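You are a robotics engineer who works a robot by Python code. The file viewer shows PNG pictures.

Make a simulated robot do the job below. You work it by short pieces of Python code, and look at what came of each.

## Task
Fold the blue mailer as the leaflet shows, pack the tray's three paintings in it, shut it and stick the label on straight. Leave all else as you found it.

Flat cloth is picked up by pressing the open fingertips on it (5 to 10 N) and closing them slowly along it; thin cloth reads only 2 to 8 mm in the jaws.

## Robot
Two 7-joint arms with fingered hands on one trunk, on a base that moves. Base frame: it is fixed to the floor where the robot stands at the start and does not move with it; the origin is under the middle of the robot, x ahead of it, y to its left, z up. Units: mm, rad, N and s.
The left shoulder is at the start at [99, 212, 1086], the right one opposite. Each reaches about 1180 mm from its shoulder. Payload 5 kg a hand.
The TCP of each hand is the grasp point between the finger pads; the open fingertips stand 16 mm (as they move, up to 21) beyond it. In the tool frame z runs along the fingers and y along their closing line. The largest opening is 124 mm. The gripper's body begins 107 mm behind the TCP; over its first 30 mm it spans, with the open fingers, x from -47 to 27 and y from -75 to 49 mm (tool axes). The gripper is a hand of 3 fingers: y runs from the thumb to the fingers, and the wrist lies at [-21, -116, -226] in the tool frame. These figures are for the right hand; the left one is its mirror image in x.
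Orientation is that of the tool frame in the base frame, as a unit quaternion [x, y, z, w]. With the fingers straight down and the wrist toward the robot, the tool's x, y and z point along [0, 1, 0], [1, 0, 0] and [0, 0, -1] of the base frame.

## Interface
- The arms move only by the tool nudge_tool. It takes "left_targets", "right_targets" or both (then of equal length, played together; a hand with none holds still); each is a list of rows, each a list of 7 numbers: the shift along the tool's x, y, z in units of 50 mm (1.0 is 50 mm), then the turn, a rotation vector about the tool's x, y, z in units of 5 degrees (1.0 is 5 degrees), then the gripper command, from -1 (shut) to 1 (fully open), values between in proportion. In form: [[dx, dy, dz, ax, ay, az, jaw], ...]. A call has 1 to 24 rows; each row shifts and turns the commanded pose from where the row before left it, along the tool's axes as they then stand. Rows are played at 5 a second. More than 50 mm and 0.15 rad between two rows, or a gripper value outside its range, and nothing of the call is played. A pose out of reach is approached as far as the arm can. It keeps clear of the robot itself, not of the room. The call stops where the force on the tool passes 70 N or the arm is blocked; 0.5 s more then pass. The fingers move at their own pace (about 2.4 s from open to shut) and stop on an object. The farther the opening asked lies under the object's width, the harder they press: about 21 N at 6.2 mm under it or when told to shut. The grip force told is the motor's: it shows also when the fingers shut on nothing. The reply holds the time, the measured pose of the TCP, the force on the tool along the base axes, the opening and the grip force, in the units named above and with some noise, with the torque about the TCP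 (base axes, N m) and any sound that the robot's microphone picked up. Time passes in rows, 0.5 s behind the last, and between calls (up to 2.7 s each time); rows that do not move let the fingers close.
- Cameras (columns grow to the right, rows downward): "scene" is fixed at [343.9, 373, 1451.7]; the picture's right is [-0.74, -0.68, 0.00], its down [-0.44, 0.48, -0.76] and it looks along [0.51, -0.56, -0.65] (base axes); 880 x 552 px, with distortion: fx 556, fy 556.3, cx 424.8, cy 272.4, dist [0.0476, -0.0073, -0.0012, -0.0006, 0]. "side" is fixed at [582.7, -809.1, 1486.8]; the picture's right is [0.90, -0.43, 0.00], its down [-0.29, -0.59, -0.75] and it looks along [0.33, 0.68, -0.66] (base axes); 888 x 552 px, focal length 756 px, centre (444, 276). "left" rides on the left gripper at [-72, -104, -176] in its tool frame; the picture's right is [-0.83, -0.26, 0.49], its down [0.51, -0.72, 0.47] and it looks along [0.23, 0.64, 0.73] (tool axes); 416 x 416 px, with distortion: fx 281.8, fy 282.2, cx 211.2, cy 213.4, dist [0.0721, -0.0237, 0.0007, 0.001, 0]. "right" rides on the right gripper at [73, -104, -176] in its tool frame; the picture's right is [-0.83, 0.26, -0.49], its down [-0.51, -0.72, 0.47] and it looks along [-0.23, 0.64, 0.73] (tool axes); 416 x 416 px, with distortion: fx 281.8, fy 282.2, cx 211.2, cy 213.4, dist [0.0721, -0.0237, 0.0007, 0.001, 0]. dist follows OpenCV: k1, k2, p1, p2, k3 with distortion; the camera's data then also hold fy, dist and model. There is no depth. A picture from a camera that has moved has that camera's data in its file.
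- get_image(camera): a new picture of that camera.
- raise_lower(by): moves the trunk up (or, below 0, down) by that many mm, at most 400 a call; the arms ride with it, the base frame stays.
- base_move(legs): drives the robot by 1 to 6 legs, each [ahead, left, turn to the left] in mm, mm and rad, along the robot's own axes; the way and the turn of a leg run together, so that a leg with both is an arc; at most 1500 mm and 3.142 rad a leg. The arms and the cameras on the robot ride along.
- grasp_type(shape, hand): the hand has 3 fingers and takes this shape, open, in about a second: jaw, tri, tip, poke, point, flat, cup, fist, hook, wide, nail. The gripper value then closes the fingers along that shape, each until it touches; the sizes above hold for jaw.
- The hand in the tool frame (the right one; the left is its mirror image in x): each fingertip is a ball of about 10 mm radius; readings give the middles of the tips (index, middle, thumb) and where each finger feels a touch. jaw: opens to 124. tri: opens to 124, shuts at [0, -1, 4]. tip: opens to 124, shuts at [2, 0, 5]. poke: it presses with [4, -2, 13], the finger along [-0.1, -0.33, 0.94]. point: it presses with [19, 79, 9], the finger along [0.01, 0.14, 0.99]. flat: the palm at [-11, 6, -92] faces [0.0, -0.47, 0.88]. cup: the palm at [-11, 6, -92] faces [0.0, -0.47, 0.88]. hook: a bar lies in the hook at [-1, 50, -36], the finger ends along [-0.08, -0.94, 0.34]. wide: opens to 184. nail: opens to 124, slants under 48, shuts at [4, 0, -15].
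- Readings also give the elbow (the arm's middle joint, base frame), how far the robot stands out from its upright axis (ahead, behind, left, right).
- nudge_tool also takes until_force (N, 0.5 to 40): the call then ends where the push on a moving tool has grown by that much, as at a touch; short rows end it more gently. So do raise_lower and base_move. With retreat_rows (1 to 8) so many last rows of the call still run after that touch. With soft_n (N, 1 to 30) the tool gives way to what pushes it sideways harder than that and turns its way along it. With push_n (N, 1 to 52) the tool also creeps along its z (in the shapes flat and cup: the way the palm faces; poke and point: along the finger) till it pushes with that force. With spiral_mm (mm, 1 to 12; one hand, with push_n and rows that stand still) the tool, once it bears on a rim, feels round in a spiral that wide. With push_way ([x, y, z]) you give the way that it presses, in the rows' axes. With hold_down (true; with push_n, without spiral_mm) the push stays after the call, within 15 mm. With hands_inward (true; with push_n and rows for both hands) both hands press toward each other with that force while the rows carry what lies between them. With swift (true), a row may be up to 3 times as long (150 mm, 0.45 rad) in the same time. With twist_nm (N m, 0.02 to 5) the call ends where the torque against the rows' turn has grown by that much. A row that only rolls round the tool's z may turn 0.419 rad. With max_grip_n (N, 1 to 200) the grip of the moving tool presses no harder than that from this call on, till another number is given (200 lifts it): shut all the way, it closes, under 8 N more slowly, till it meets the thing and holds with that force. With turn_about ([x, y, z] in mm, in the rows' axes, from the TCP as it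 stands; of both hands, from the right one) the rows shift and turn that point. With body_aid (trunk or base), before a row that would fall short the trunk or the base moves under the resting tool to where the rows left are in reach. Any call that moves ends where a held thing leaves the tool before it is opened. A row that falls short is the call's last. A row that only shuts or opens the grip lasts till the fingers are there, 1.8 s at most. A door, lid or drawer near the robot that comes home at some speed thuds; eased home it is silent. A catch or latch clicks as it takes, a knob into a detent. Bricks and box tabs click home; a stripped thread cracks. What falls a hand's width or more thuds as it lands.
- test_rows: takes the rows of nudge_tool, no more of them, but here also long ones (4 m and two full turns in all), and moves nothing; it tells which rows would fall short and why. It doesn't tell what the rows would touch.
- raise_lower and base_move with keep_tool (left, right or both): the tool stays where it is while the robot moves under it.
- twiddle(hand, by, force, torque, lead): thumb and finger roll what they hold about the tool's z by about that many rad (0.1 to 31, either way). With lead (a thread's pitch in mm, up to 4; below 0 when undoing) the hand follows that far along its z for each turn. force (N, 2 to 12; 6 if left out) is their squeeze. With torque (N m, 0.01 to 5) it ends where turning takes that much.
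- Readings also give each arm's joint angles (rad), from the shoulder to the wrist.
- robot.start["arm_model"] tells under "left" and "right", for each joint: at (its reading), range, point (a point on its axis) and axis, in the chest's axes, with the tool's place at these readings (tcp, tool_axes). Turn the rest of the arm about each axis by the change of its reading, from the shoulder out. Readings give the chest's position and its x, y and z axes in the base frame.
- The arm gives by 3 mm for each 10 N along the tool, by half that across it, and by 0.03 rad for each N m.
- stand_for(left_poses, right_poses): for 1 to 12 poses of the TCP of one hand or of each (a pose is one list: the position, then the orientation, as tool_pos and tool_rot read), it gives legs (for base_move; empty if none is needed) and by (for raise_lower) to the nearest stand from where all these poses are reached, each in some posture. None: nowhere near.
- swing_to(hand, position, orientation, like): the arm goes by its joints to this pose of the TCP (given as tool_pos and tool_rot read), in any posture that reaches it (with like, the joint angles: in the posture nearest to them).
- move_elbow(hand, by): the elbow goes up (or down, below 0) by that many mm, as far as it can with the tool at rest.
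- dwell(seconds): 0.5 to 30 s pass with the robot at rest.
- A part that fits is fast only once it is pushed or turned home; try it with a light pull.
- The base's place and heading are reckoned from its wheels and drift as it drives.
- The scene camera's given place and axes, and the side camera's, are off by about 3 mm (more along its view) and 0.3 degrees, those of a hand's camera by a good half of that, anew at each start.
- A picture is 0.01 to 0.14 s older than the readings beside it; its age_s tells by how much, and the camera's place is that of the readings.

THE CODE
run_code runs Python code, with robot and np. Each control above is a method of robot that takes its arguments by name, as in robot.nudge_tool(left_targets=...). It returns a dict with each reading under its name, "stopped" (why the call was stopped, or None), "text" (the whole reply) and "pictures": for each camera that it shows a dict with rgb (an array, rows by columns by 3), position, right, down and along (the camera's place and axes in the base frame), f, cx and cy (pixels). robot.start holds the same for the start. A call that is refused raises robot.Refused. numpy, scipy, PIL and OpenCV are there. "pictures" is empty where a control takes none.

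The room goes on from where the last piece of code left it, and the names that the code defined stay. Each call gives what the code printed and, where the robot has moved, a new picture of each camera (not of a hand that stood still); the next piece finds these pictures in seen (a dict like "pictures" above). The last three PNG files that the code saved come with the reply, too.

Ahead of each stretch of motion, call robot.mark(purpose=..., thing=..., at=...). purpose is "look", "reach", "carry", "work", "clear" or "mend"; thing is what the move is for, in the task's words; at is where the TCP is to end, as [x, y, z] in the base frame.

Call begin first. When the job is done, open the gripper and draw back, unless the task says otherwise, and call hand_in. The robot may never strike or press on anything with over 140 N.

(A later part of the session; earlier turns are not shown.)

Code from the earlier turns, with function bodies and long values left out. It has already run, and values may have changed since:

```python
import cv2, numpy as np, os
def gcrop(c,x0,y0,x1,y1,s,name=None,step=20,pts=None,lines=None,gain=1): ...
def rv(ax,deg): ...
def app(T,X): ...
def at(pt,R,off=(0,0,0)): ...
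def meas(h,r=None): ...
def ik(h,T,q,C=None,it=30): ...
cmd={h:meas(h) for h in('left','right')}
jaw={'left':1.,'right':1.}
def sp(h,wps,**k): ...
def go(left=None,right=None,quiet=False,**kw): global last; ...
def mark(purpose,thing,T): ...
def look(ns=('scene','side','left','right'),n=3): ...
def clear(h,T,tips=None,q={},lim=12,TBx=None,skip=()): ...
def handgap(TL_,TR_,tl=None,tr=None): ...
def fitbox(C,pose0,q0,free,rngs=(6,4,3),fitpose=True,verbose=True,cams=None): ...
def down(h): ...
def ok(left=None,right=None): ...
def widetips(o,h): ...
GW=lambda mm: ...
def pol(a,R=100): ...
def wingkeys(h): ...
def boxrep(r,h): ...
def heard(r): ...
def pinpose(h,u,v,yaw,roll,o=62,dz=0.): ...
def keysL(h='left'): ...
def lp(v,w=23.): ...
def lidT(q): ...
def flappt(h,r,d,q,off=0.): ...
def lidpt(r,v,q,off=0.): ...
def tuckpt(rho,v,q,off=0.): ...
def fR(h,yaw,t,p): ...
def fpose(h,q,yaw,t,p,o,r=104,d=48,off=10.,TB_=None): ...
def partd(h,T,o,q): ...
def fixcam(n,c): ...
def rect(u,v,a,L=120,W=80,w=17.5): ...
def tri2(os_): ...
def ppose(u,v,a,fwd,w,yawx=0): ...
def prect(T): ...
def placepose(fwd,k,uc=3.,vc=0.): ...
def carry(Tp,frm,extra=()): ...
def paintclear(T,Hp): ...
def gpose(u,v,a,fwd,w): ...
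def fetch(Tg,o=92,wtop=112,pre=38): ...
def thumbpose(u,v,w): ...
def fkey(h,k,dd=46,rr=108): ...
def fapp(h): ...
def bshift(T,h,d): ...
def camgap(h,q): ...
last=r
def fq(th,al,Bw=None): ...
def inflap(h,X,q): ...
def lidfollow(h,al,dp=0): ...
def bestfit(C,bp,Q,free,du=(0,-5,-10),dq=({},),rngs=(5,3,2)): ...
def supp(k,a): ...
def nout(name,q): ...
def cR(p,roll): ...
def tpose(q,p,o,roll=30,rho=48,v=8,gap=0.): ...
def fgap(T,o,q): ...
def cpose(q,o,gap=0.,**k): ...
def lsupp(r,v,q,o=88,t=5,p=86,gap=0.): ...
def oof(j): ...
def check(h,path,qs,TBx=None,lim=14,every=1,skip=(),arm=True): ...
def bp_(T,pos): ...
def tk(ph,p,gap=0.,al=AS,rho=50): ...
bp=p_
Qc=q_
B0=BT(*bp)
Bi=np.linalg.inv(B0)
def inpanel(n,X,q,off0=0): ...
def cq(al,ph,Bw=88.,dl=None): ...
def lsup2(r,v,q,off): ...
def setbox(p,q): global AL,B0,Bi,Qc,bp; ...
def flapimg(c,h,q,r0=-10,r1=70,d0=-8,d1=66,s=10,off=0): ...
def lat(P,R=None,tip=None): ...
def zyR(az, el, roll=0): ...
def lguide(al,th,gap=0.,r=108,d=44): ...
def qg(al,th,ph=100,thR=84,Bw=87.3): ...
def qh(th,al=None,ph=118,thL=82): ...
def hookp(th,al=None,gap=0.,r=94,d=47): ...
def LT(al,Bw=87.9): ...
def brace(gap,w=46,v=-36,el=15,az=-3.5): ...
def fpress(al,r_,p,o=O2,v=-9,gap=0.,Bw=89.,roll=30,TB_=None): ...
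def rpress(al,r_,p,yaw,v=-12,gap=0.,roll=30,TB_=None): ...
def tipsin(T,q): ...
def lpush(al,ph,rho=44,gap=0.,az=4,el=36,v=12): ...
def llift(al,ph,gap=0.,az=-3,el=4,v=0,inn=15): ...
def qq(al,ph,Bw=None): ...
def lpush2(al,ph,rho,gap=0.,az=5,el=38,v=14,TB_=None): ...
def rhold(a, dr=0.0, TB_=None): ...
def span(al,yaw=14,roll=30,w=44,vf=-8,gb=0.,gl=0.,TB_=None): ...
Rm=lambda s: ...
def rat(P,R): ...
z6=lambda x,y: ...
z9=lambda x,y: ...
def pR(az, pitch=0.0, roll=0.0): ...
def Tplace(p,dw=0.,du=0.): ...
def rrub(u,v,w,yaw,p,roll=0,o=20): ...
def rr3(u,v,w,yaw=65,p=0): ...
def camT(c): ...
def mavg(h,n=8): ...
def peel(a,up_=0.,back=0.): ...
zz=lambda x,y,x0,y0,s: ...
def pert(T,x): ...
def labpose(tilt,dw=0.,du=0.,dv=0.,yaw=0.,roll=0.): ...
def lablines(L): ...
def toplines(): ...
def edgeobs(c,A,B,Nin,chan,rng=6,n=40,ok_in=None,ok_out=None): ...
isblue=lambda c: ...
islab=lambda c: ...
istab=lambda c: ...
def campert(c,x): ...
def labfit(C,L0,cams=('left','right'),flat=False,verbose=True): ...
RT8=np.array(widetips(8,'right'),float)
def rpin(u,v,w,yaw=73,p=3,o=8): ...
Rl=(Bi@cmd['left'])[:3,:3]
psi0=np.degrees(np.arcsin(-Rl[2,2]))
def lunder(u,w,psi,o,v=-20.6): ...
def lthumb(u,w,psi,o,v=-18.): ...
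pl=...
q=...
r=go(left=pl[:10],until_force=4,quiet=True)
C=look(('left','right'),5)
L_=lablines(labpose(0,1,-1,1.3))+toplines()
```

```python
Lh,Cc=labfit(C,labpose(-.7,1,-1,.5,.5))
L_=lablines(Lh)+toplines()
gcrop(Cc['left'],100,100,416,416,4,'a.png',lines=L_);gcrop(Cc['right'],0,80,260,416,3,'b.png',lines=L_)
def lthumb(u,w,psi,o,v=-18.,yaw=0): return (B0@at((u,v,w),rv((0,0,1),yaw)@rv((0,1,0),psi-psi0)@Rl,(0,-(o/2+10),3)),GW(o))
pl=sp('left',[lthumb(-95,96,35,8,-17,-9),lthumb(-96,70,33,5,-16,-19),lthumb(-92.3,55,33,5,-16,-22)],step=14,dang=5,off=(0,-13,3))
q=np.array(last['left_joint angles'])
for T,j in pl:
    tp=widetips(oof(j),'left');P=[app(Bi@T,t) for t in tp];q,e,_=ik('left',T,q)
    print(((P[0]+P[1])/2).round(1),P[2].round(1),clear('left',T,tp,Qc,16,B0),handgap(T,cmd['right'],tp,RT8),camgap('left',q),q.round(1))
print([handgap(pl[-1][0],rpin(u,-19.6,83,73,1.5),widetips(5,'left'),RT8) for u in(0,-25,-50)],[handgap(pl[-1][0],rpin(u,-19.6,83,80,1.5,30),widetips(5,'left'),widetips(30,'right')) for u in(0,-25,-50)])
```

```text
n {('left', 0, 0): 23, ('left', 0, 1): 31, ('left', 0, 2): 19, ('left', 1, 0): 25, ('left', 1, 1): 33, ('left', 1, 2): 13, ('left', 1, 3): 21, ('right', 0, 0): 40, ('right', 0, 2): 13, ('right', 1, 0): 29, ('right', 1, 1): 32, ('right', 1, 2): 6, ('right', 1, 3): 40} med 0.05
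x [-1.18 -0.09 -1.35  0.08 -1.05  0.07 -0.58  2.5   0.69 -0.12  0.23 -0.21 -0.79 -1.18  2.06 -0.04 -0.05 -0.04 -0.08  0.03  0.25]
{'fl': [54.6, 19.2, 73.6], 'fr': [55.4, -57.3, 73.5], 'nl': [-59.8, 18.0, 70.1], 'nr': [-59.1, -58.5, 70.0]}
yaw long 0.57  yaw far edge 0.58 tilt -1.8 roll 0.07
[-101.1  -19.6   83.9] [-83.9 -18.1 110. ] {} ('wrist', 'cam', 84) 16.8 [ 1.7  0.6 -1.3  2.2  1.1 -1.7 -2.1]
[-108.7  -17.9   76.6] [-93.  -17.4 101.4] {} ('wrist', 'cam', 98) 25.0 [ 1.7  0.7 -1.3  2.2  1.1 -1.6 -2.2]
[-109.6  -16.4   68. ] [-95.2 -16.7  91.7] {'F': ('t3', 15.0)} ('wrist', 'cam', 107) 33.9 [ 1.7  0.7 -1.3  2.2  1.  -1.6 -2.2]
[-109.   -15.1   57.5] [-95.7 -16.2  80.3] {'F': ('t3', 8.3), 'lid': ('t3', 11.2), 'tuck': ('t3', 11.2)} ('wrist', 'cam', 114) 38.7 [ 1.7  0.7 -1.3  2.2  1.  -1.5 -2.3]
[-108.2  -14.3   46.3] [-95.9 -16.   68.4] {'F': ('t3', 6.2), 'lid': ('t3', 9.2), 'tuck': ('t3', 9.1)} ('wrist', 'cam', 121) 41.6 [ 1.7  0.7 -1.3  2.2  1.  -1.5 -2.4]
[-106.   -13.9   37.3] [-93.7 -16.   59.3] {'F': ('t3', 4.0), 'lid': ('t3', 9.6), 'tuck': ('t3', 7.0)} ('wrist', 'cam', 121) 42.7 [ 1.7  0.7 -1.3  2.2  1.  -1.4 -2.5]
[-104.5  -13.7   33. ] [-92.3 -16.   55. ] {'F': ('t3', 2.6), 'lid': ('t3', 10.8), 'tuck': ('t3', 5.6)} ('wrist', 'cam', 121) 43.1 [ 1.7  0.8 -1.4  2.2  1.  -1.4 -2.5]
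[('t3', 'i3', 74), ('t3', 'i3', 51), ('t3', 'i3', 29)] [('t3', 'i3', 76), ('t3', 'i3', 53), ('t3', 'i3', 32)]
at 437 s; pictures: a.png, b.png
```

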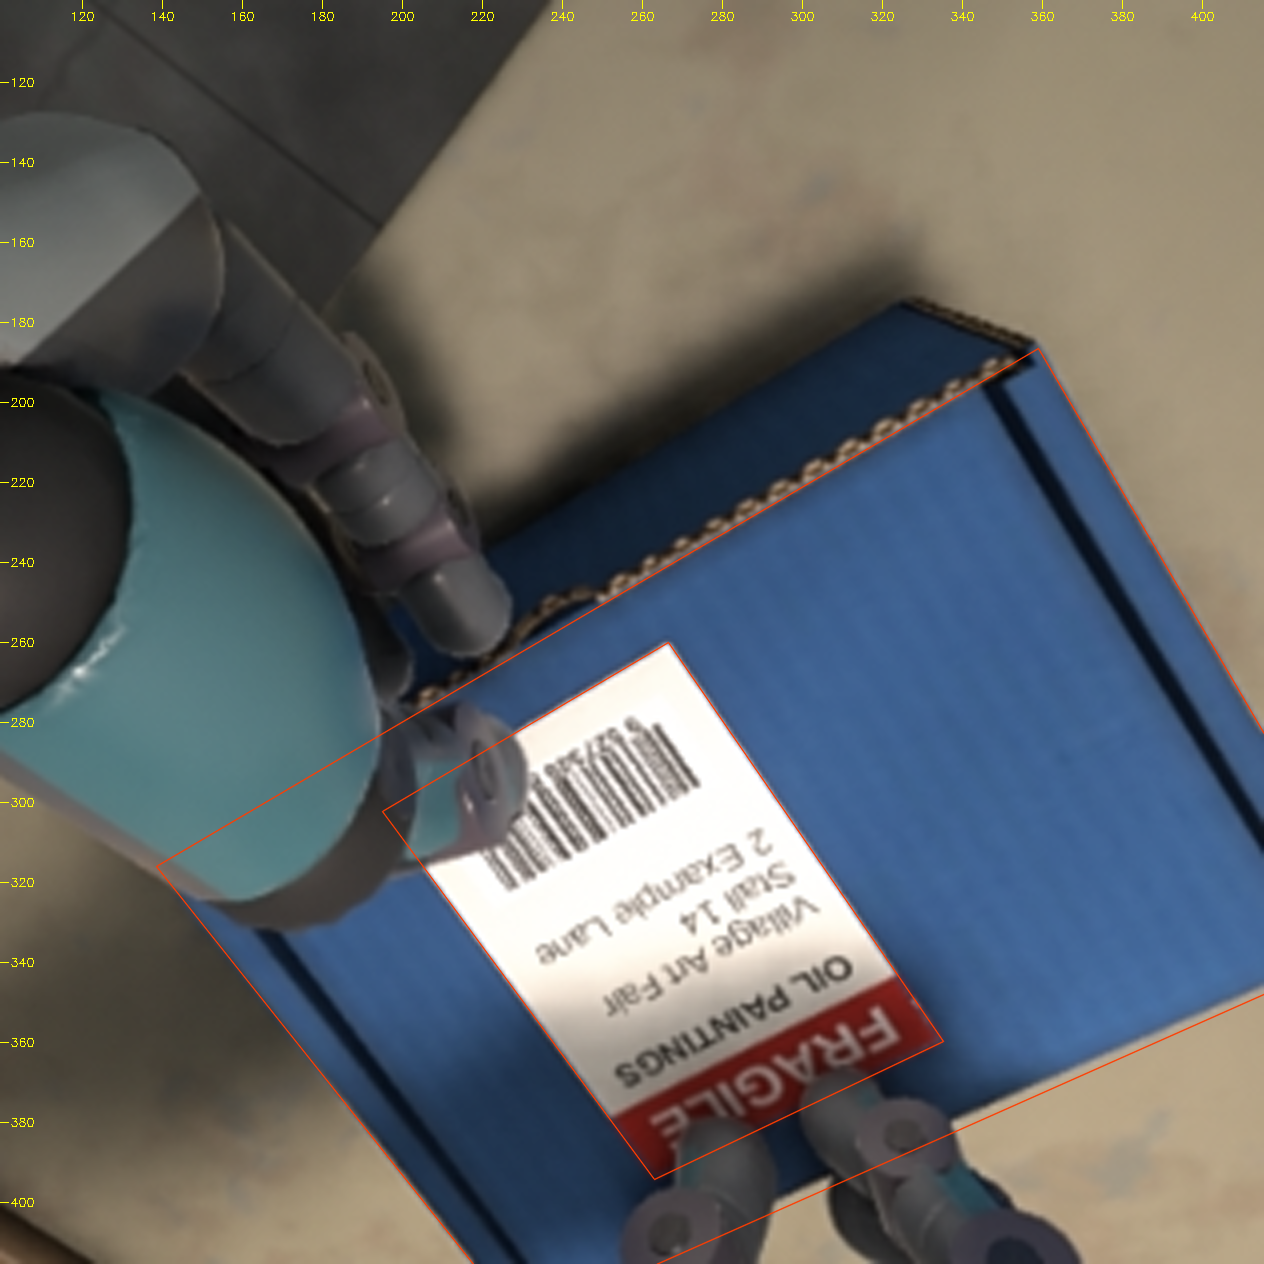

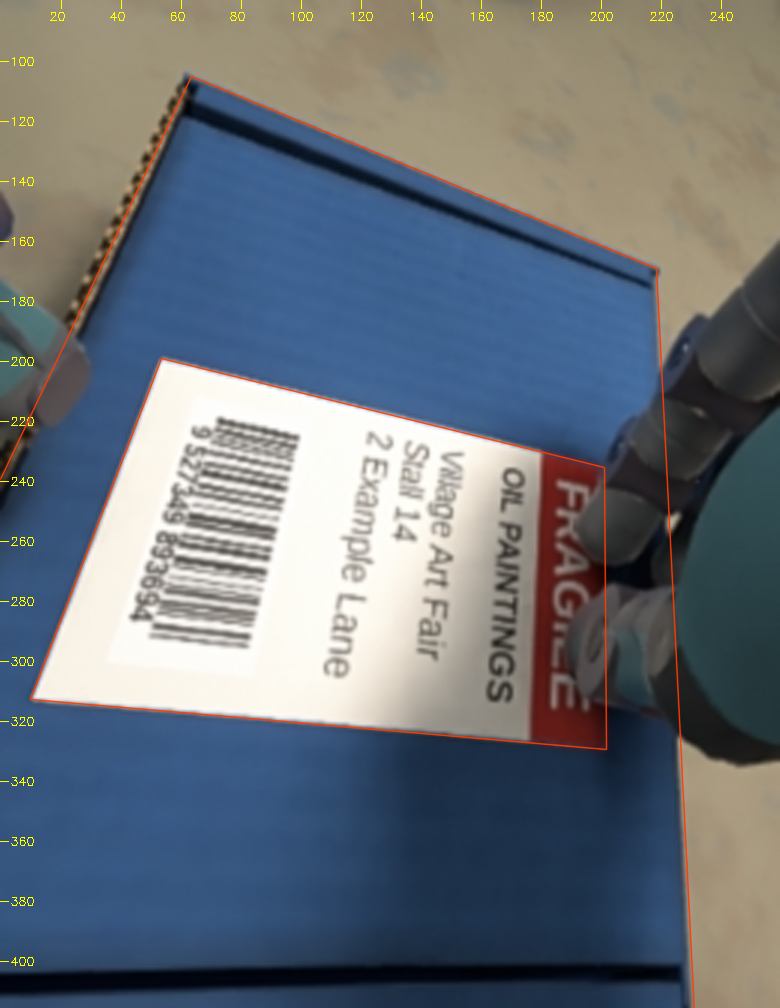

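```python
Lh2=Lh.copy()
mark('reach','front wall of the mailer, to steady it',pl[-1][0])
r=go(left=pl,until_force=3,quiet=True)
for h in('left','right'): boxrep(r,h)
cmd['right']=meas('right');print((Bi@cmd['right'])[:3,3].round(1))
R0_=cmd['right'].copy();Rb=B0[:3,:3]
def rshift(T,du,dv=0,dw=0,dp=0,dyaw=0):
    c=app(T,(3,0,4));R=rv((0,0,1),dyaw)@T[:3,:3]@rv((1,0,0),dp);return at(c+Rb@[du,dv,dw],R,(3,0,4))
for dp in(-1.5,1.5): print(dp,[app(Bi@rshift(R0_,0,dp=dp),t).round(1).tolist() for t in RT8])
```

```text
439.8 left None open 4.9 0.0 F [-0.3  0.1 -0.5] Tq [ 0.03 -0.02  0.01] tcp [-100.2  -13.8   46.2]
   tips [[-99.0, -4.3, 33.8], [-108.4, -27.2, 32.2], [-90.8, -17.7, 55.2]] touch []
439.8 right None open 8.4 0.0 F [-0.2  0.9  5. ] Tq [-0.05  0.08  0.01] tcp [ 57.  -21.9  90.2]
   tips [[53.5, -6.6, 86.2], [75.2, -12.5, 87.1], [52.9, -35.8, 85.7]] touch [None, None, [47.4, -37.0, 72.8]]
[ 57.  -21.9  90.2]
-1.5 [[52.6, -5.6, 86.8], [76.5, -13.0, 86.3], [52.9, -35.1, 86.1]]
1.5 [[52.6, -5.6, 86.0], [76.5, -13.0, 85.6], [53.0, -35.1, 86.8]]
at 440 s; pictures: scene, left, side
```

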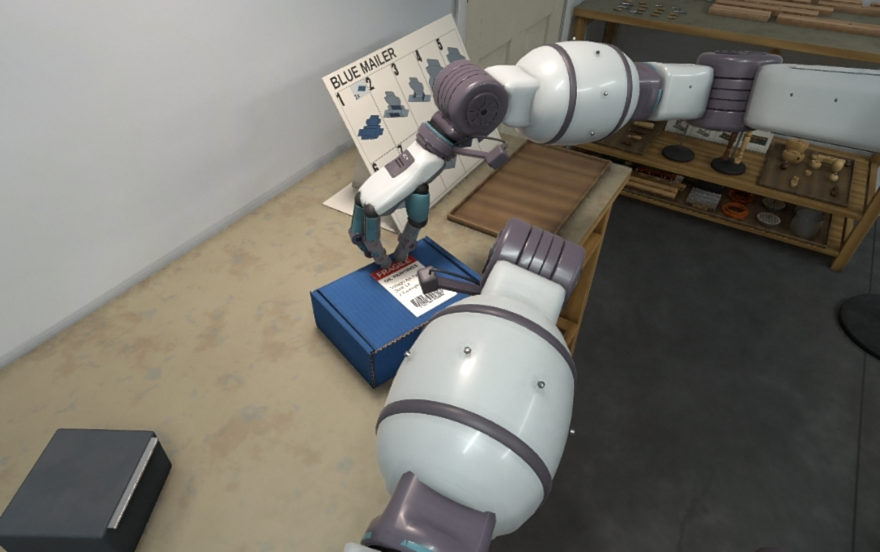

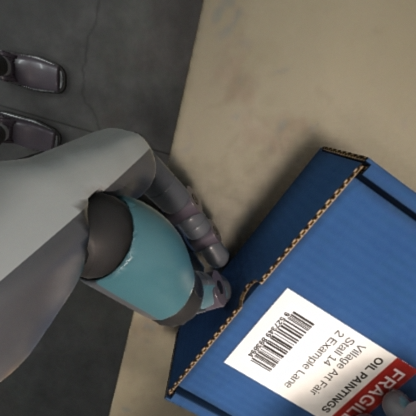

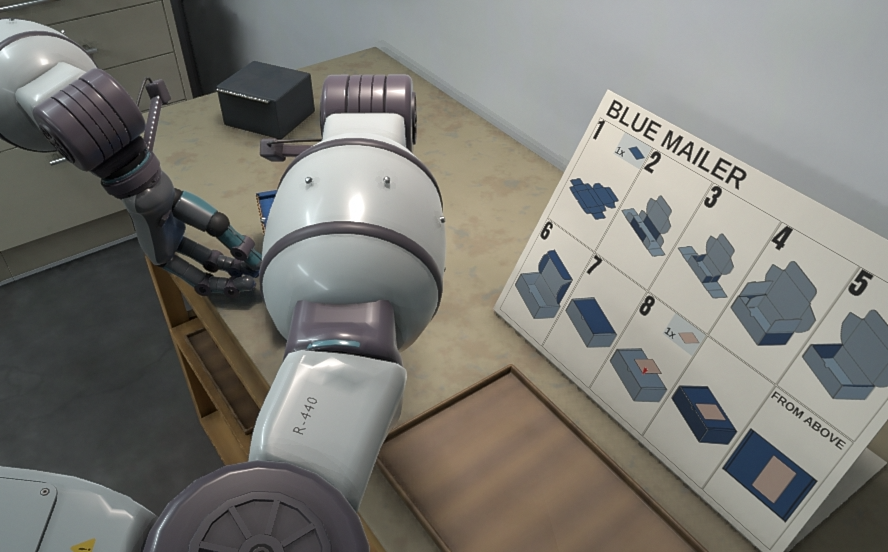

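```python
pr=[(rshift(R0_,du,dp=dp),jaw['right']) for du,dp in[(0,.7),(0,1.5),(0,1.5),(0,1.5),(-3,1.5),(-6,1.5),(-8,1.5)]]
mark('work','label, rub it down',rshift(R0_,-100))
r=go(right=pr,push_n=10,push_way=down('right'),quiet=True)
for h in('left','right'): boxrep(r,h)
print(heard(r))
C=look(('left','right','scene'),5)
p_,q_=fitbox({'scene':C['scene'],'left':C['left']},bp,Qc,['F'],rngs=(4,3,2))
Lh,Cc=labfit(C,Lh2)
L_=lablines(Lh)+toplines()
gcrop(Cc['left'],100,100,416,416,4,'a.png',lines=L_);gcrop(Cc['right'],0,80,260,416,3,'b.png',lines=L_)
```

```text
441.7 left None open 4.9 0.0 F [-0.7  1.  -0.9] Tq [-0.02  0.02  0.  ] tcp [-100.3  -13.8   46.1]
   tips [[-99.1, -4.3, 33.7], [-108.5, -27.3, 32.1], [-90.8, -17.7, 55.1]] touch []
441.7 right None open 8.2 0.0 F [4.6 0.1 9.5] Tq [-0.14  0.01  0.04] tcp [ 47.9 -21.7  89.1]
   tips [[44.3, -6.6, 84.7], [66.1, -12.5, 85.6], [45.9, -36.5, 86.0]] touch [None, None, [38.9, -38.5, 72.0]]
EXTRA ["right joints allow a turn about the tool's z of: [2.967, -2.967]"]
None
pose [ -7.72 -18.86 -18.73] {'F': (88.0, 75)} n 226 med 0.26
n {('left', 0, 0): 7, ('left', 0, 1): 5, ('left', 1, 0): 37, ('left', 1, 1): 27, ('left', 1, 2): 9, ('left', 1, 3): 40, ('right', 0, 0): 40, ('right', 0, 2): 9, ('right', 1, 0): 37, ('right', 1, 1): 29, ('right', 1, 2): 6, ('right', 1, 3): 40} med 0.04
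x [-0.18  0.09  0.23  0.11  0.25 -0.03  0.55 -0.12  0.57 -0.15  0.01 -0.1  -0.12 -0.29  1.85  0.04 -0.05 -0.01 -0.02 -0.03 -0.09]
{'fl': [54.4, 19.2, 73.4], 'fr': [55.2, -57.3, 73.1], 'nl': [-60.0, 18.1, 70.4], 'nr': [-59.3, -58.4, 70.1]}
yaw long 0.54  yaw far edge 0.55 tilt -1.5 roll 0.19
at 442 s; pictures: scene, right, side, a.png, b.png
```

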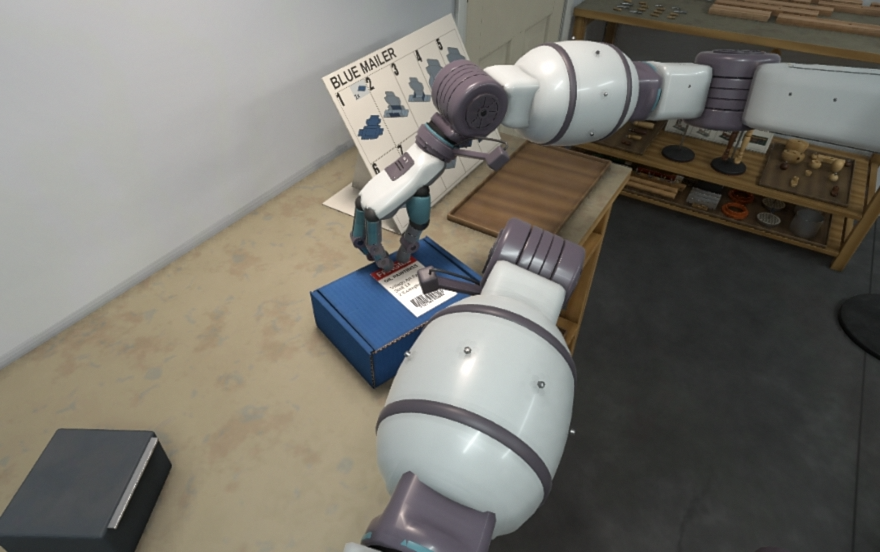

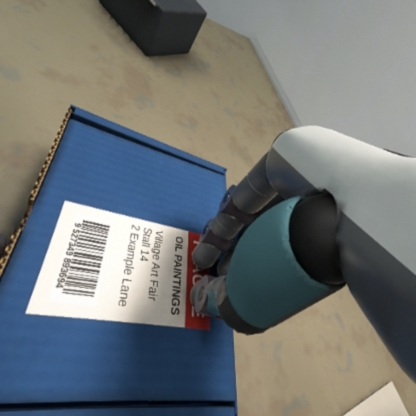

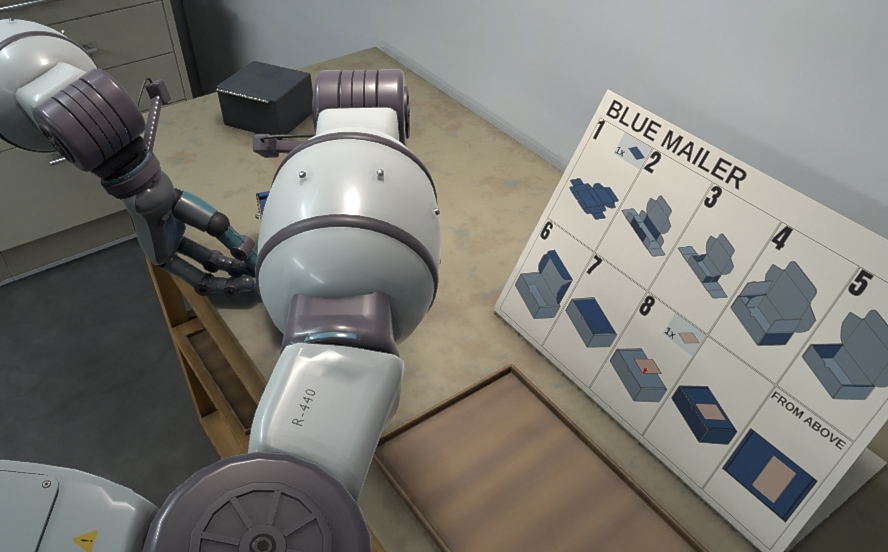

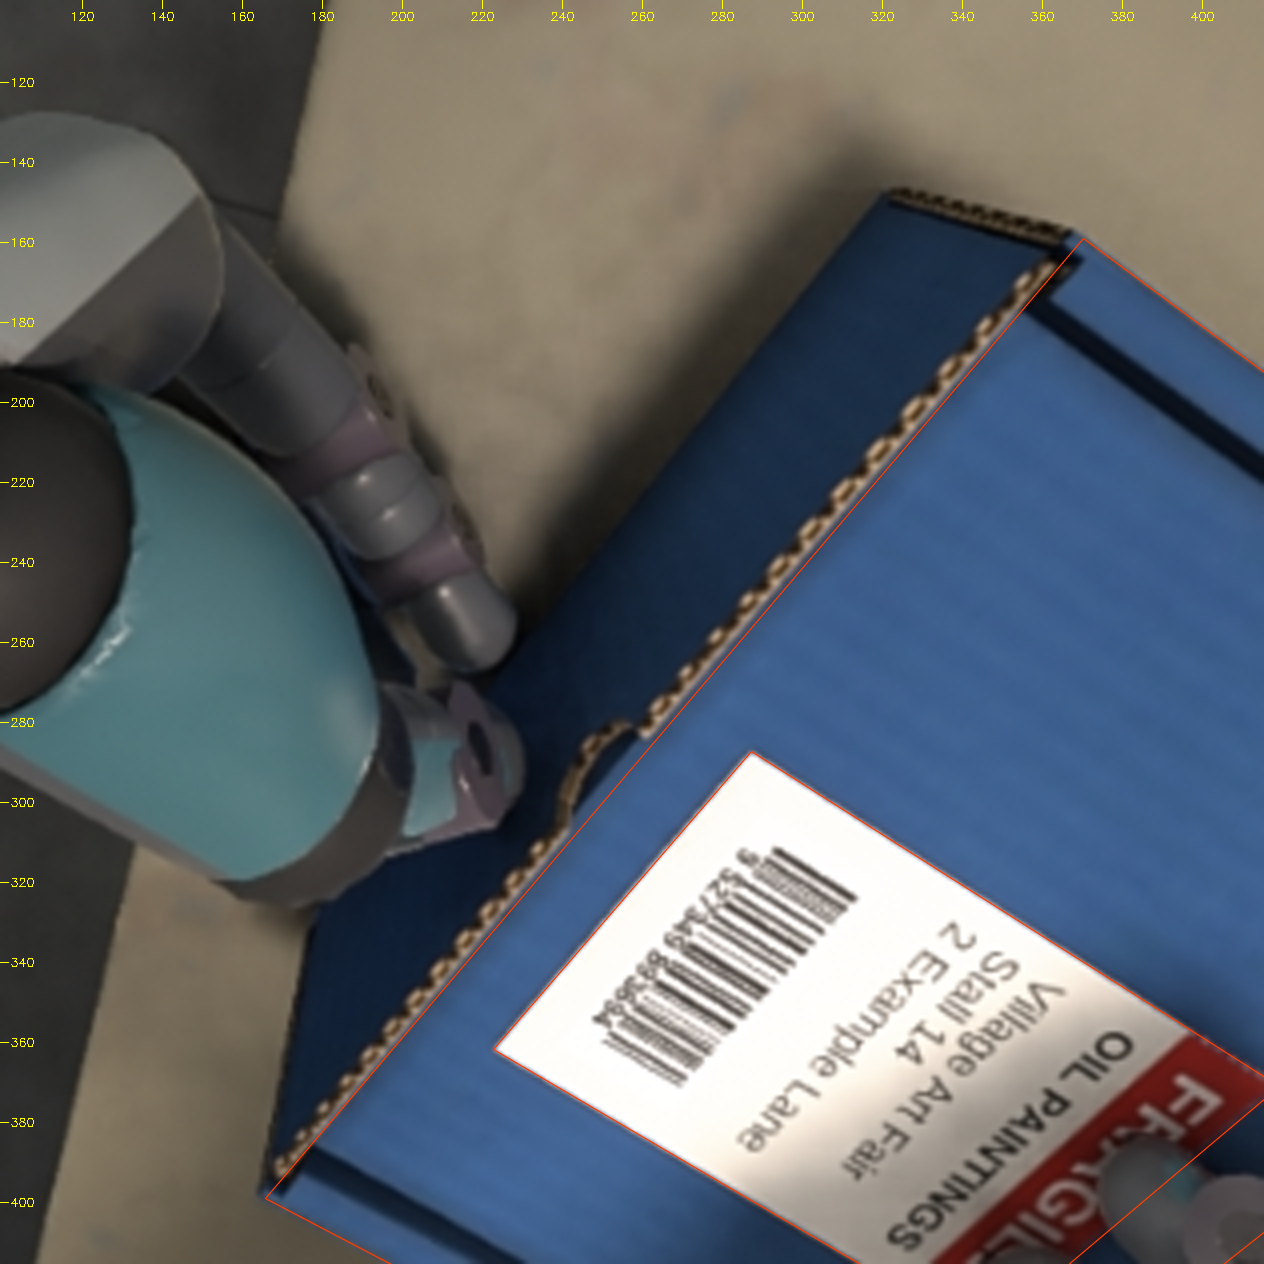

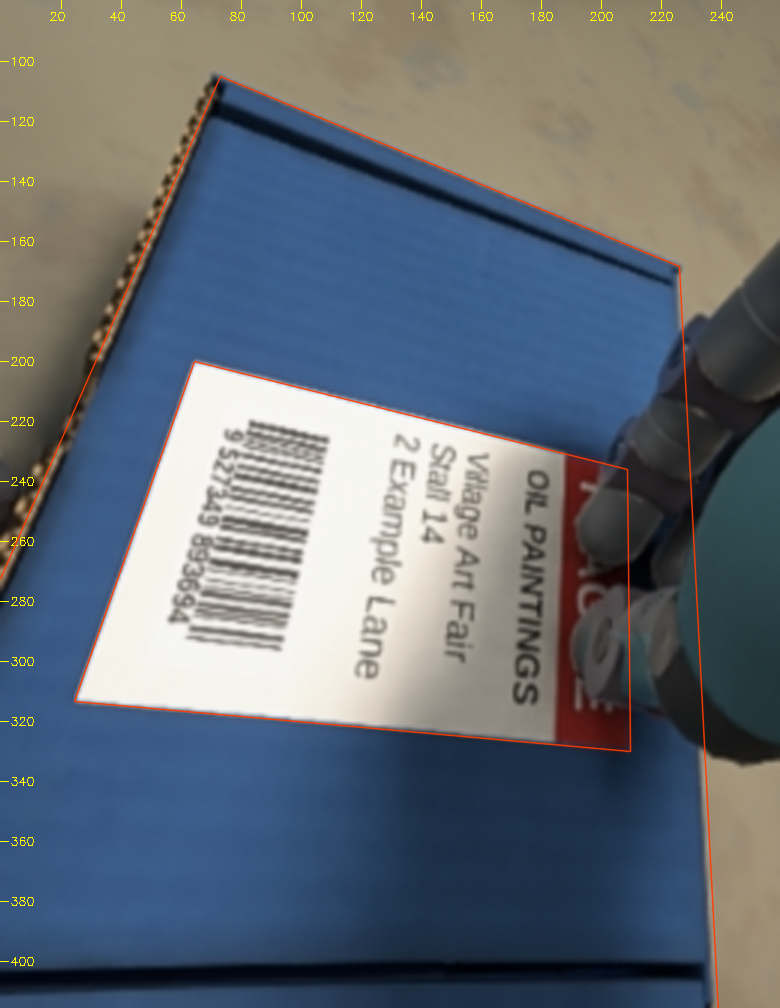

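```python
R1_=cmd['right'].copy()
dus=[-6,-16,-27,-38,-49,-60,-71,-81,-89,-93,-93]
pr=[(rshift(R1_,du,dv=1.5*min(1,i/3),dw=du*.027,dp=min(4,1.4*(i+1))),jaw['right']) for i,du in enumerate(dus)]
print([app(Bi@pr[-1][0],t).round(1).tolist() for t in RT8],handgap(cmd['left'],pr[-1][0],widetips(5,'left'),RT8))
r=go(right=pr,push_n=12,push_way=down('right'),quiet=True)
for h in('left','right'): boxrep(r,h)
print(heard(r))
C=look(('left','right','scene'),5)
p_,q_=fitbox({'scene':C['scene'],'left':C['left']},bp,Qc,['F'],rngs=(4,3,2))
Lh,Cc=labfit(C,Lh2)
L_=lablines(Lh)+toplines()
gcrop(Cc['left'],100,100,416,416,4,'a.png',lines=L_);gcrop(Cc['right'],0,60,416,416,3,'b.png',lines=L_)
```

```text
[[-49.5, -4.1, 81.4], [-25.6, -11.6, 81.0], [-49.2, -33.4, 84.2]] ('t3', 'i3', 29)
444.4 left None open 4.9 0.0 F [-0.3 -0.6  0.4] Tq [ 0.03 -0.02  0.03] tcp [-100.5  -14.2   46.3]
   tips [[-99.3, -4.6, 33.9], [-108.8, -27.6, 32.3], [-91.1, -18.0, 55.3]] touch []
444.4 right None open 8.2 0.0 F [ 3.5 -0.8 12.9] Tq [ 0.12 -0.11  0.02] tcp [-43.  -20.5  86.9]
   tips [[-46.6, -4.5, 81.1], [-23.9, -11.8, 81.5], [-47.8, -34.3, 84.5]] touch [[-51.4, -3.5, 70.2], [-23.0, -17.7, 71.8], None]
EXTRA ["right joints allow a turn about the tool's z of: [0.524, -3.142]"]
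None
pose [ -7.57 -18.98 -18.62] {'F': (88.1, 72)} n 209 med 0.26
n {('left', 0, 0): 7, ('left', 0, 1): 5, ('left', 1, 0): 17, ('left', 1, 1): 2, ('right', 0, 0): 22, ('right', 0, 2): 15, ('right', 1, 1): 28, ('right', 1, 2): 13} med 0.05
x [-1.63  0.96  1.87  0.38  0.04  0.08 -0.01 -0.03  0.63 -0.22 -0.02  0.02  0.3  -0.17  0.75  0.01 -0.25 -0.06 -0.   -0.16 -0.06]
{'fl': [52.8, 20.3, 75.6], 'fr': [53.7, -56.2, 75.0], 'nl': [-61.6, 19.0, 72.2], 'nr': [-60.7, -57.5, 71.6]}
yaw long 0.66  yaw far edge 0.67 tilt -1.7 roll 0.45
at 444 s; pictures: scene, right, side, a.png, b.png
```

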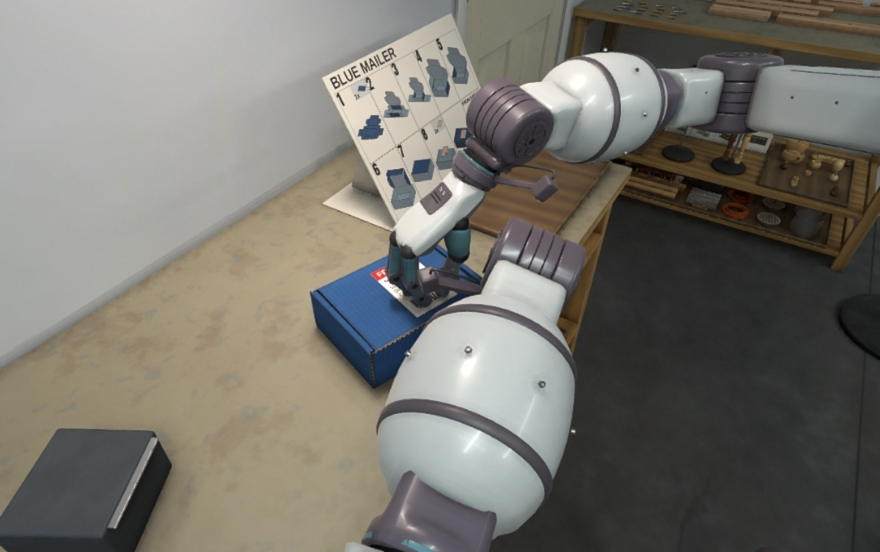

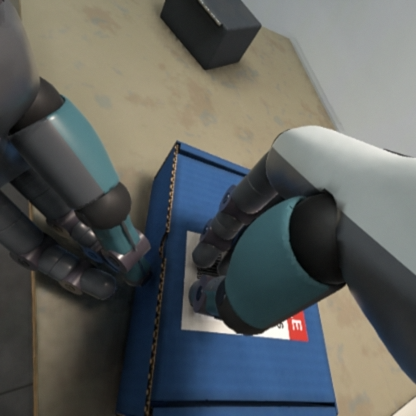

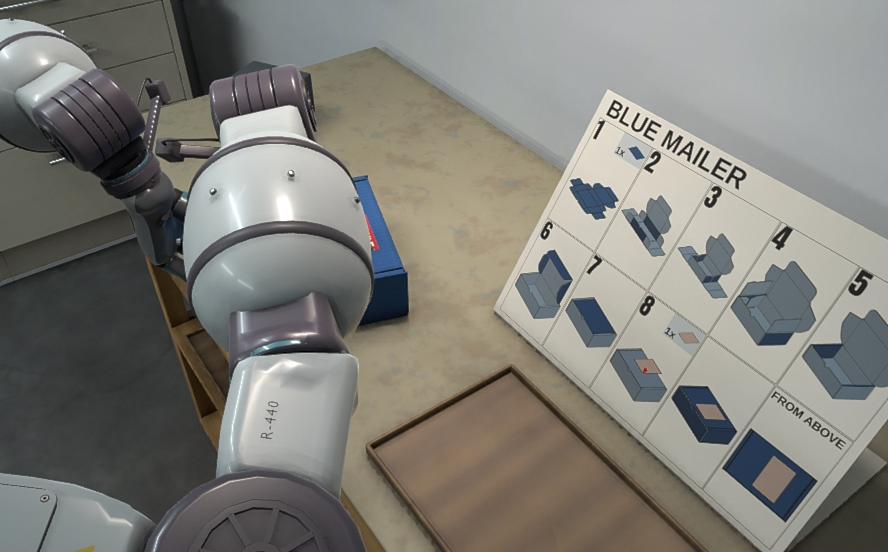

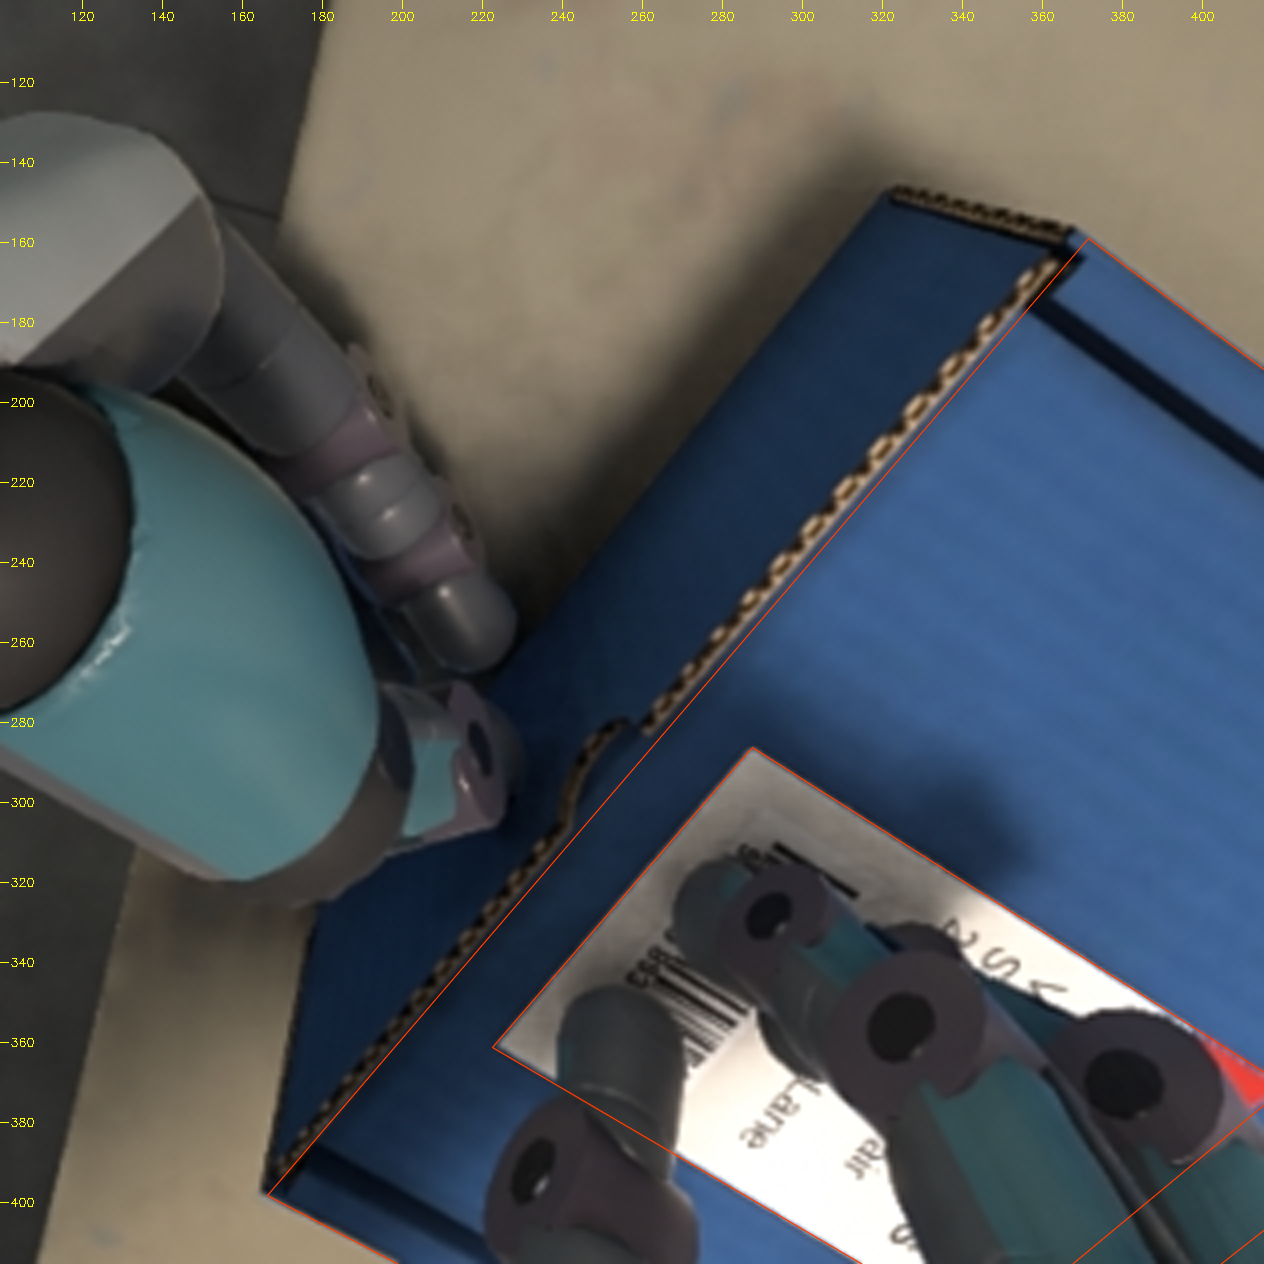

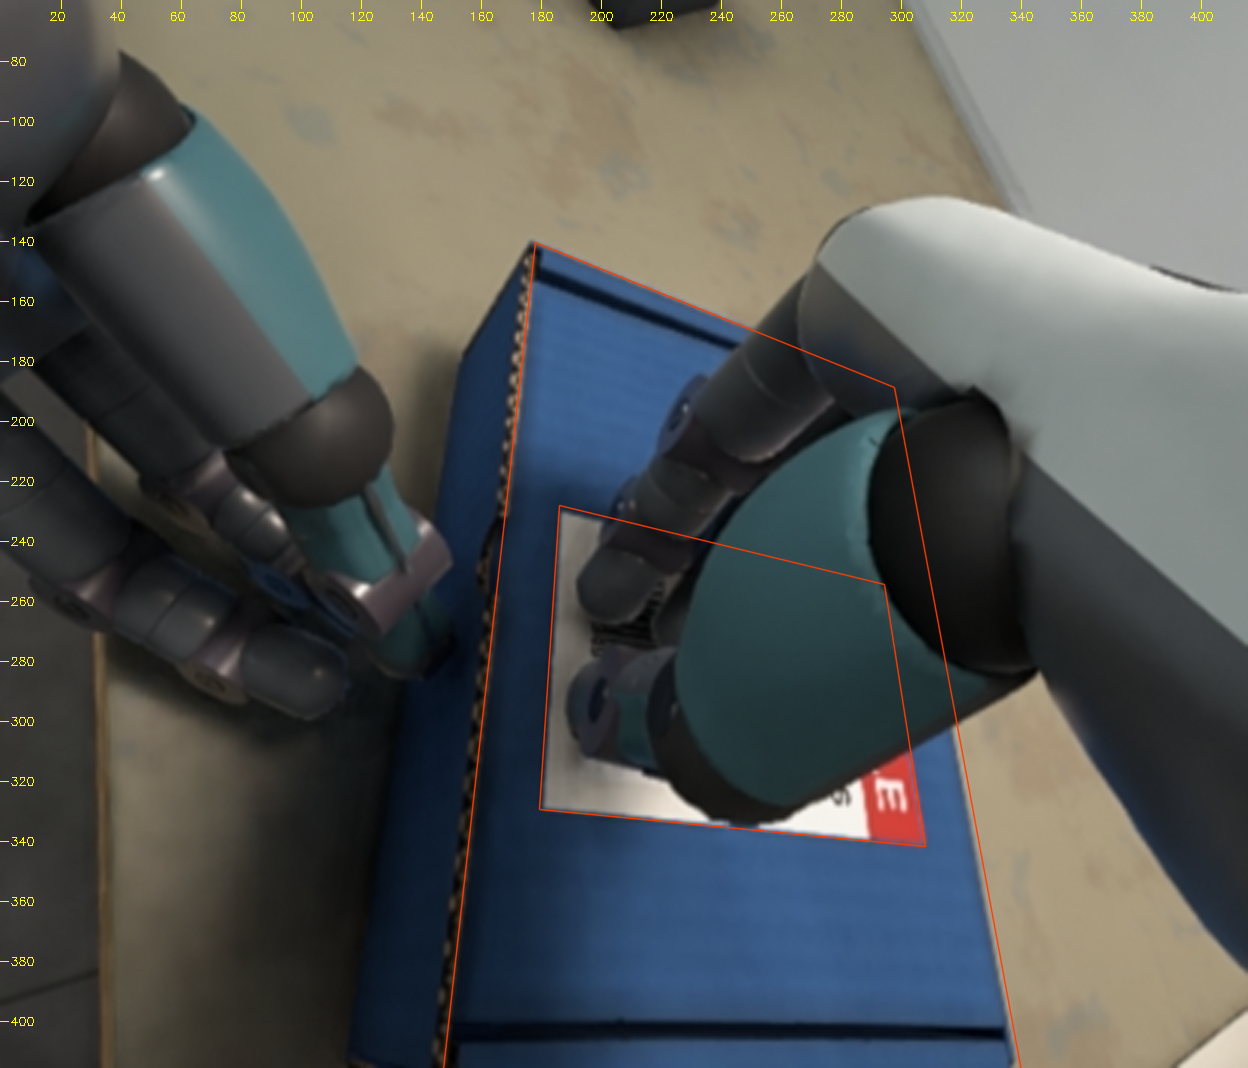

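```python
R2_=cmd['right'].copy()
dus=[1,4,13,24,36,48,60,72,83,90,91]
pr=[(rshift(R2_,du,dv=0,dw=du*.027,dp=-min(2.2,1.1*(i+1))),GW(min(32,20+12*i))) for i,du in enumerate(dus)]
print([app(Bi@pr[-1][0],t).round(1).tolist() for t in widetips(32,'right')],[app(Bi@pr[1][0],t).round(1).tolist() for t in widetips(32,'right')])
mark('work','label, rub down its edges',pr[-1][0])
r=go(right=pr,push_n=11,push_way=down('right'),quiet=True)
for h in('left','right'): boxrep(r,h)
print(heard(r))
C=look(('left','right','scene'),5)
p_,q_=fitbox({'scene':C['scene'],'left':C['left']},bp,Qc,['F'],rngs=(4,3,2))
Lh,Cc=labfit(C,Lh2)
L_=lablines(Lh)+toplines()
gcrop(Cc['left'],100,100,416,416,4,'a.png',lines=L_);gcrop(Cc['right'],0,60,416,416,3,'b.png',lines=L_)
```

```text
[[47.2, 6.9, 84.9], [71.0, -0.7, 84.5], [40.1, -45.5, 86.2]] [[-39.8, 6.9, 82.6], [-16.0, -0.7, 82.2], [-46.9, -45.5, 83.9]]
447.1 left None open 4.9 0.1 F [ 0.3  0.1 -0.2] Tq [ 0.01 -0.02  0.02] tcp [-102.3  -13.3   47. ]
   tips [[-101.0, -3.8, 34.6], [-110.5, -26.8, 33.0], [-92.9, -17.2, 56.0]] touch []
447.1 right None open 30.7 0.0 F [-4.2 -1.4 12.8] Tq [0.32 0.02 0.11] tcp [ 42.9 -18.4  88.5]
   tips [[44.2, 11.9, 82.1], [66.1, 1.8, 82.3], [34.9, -45.4, 84.8]] touch [[39.3, 13.9, 71.7], [61.8, 0.1, 73.2], None]
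EXTRA ["right joints allow a turn about the tool's z of: [2.967, -2.967]"]
None
pose [ -7.36 -19.13 -18.61] {'F': (88.3, 81)} n 212 med 0.22
n {('left', 0, 0): 7, ('left', 0, 1): 5, ('left', 1, 0): 13, ('left', 1, 1): 16, ('right', 0, 0): 40, ('right', 1, 0): 11, ('right', 1, 1): 16} med 0.04
x [-0.27  0.93  1.35 -0.83  0.52 -0.02  0.08  0.26  0.74 -0.13 -0.04  0.06 -0.01 -0.06  0.7   0.14 -0.08  0.01  0.   -0.52  0.  ]
{'fl': [54.3, 20.1, 73.3], 'fr': [55.1, -56.4, 74.3], 'nl': [-60.1, 19.0, 70.9], 'nr': [-59.4, -57.5, 71.9]}
yaw long 0.55  yaw far edge 0.53 tilt -1.2 roll -0.76
at 447 s; pictures: scene, right, side, a.png, b.png
```

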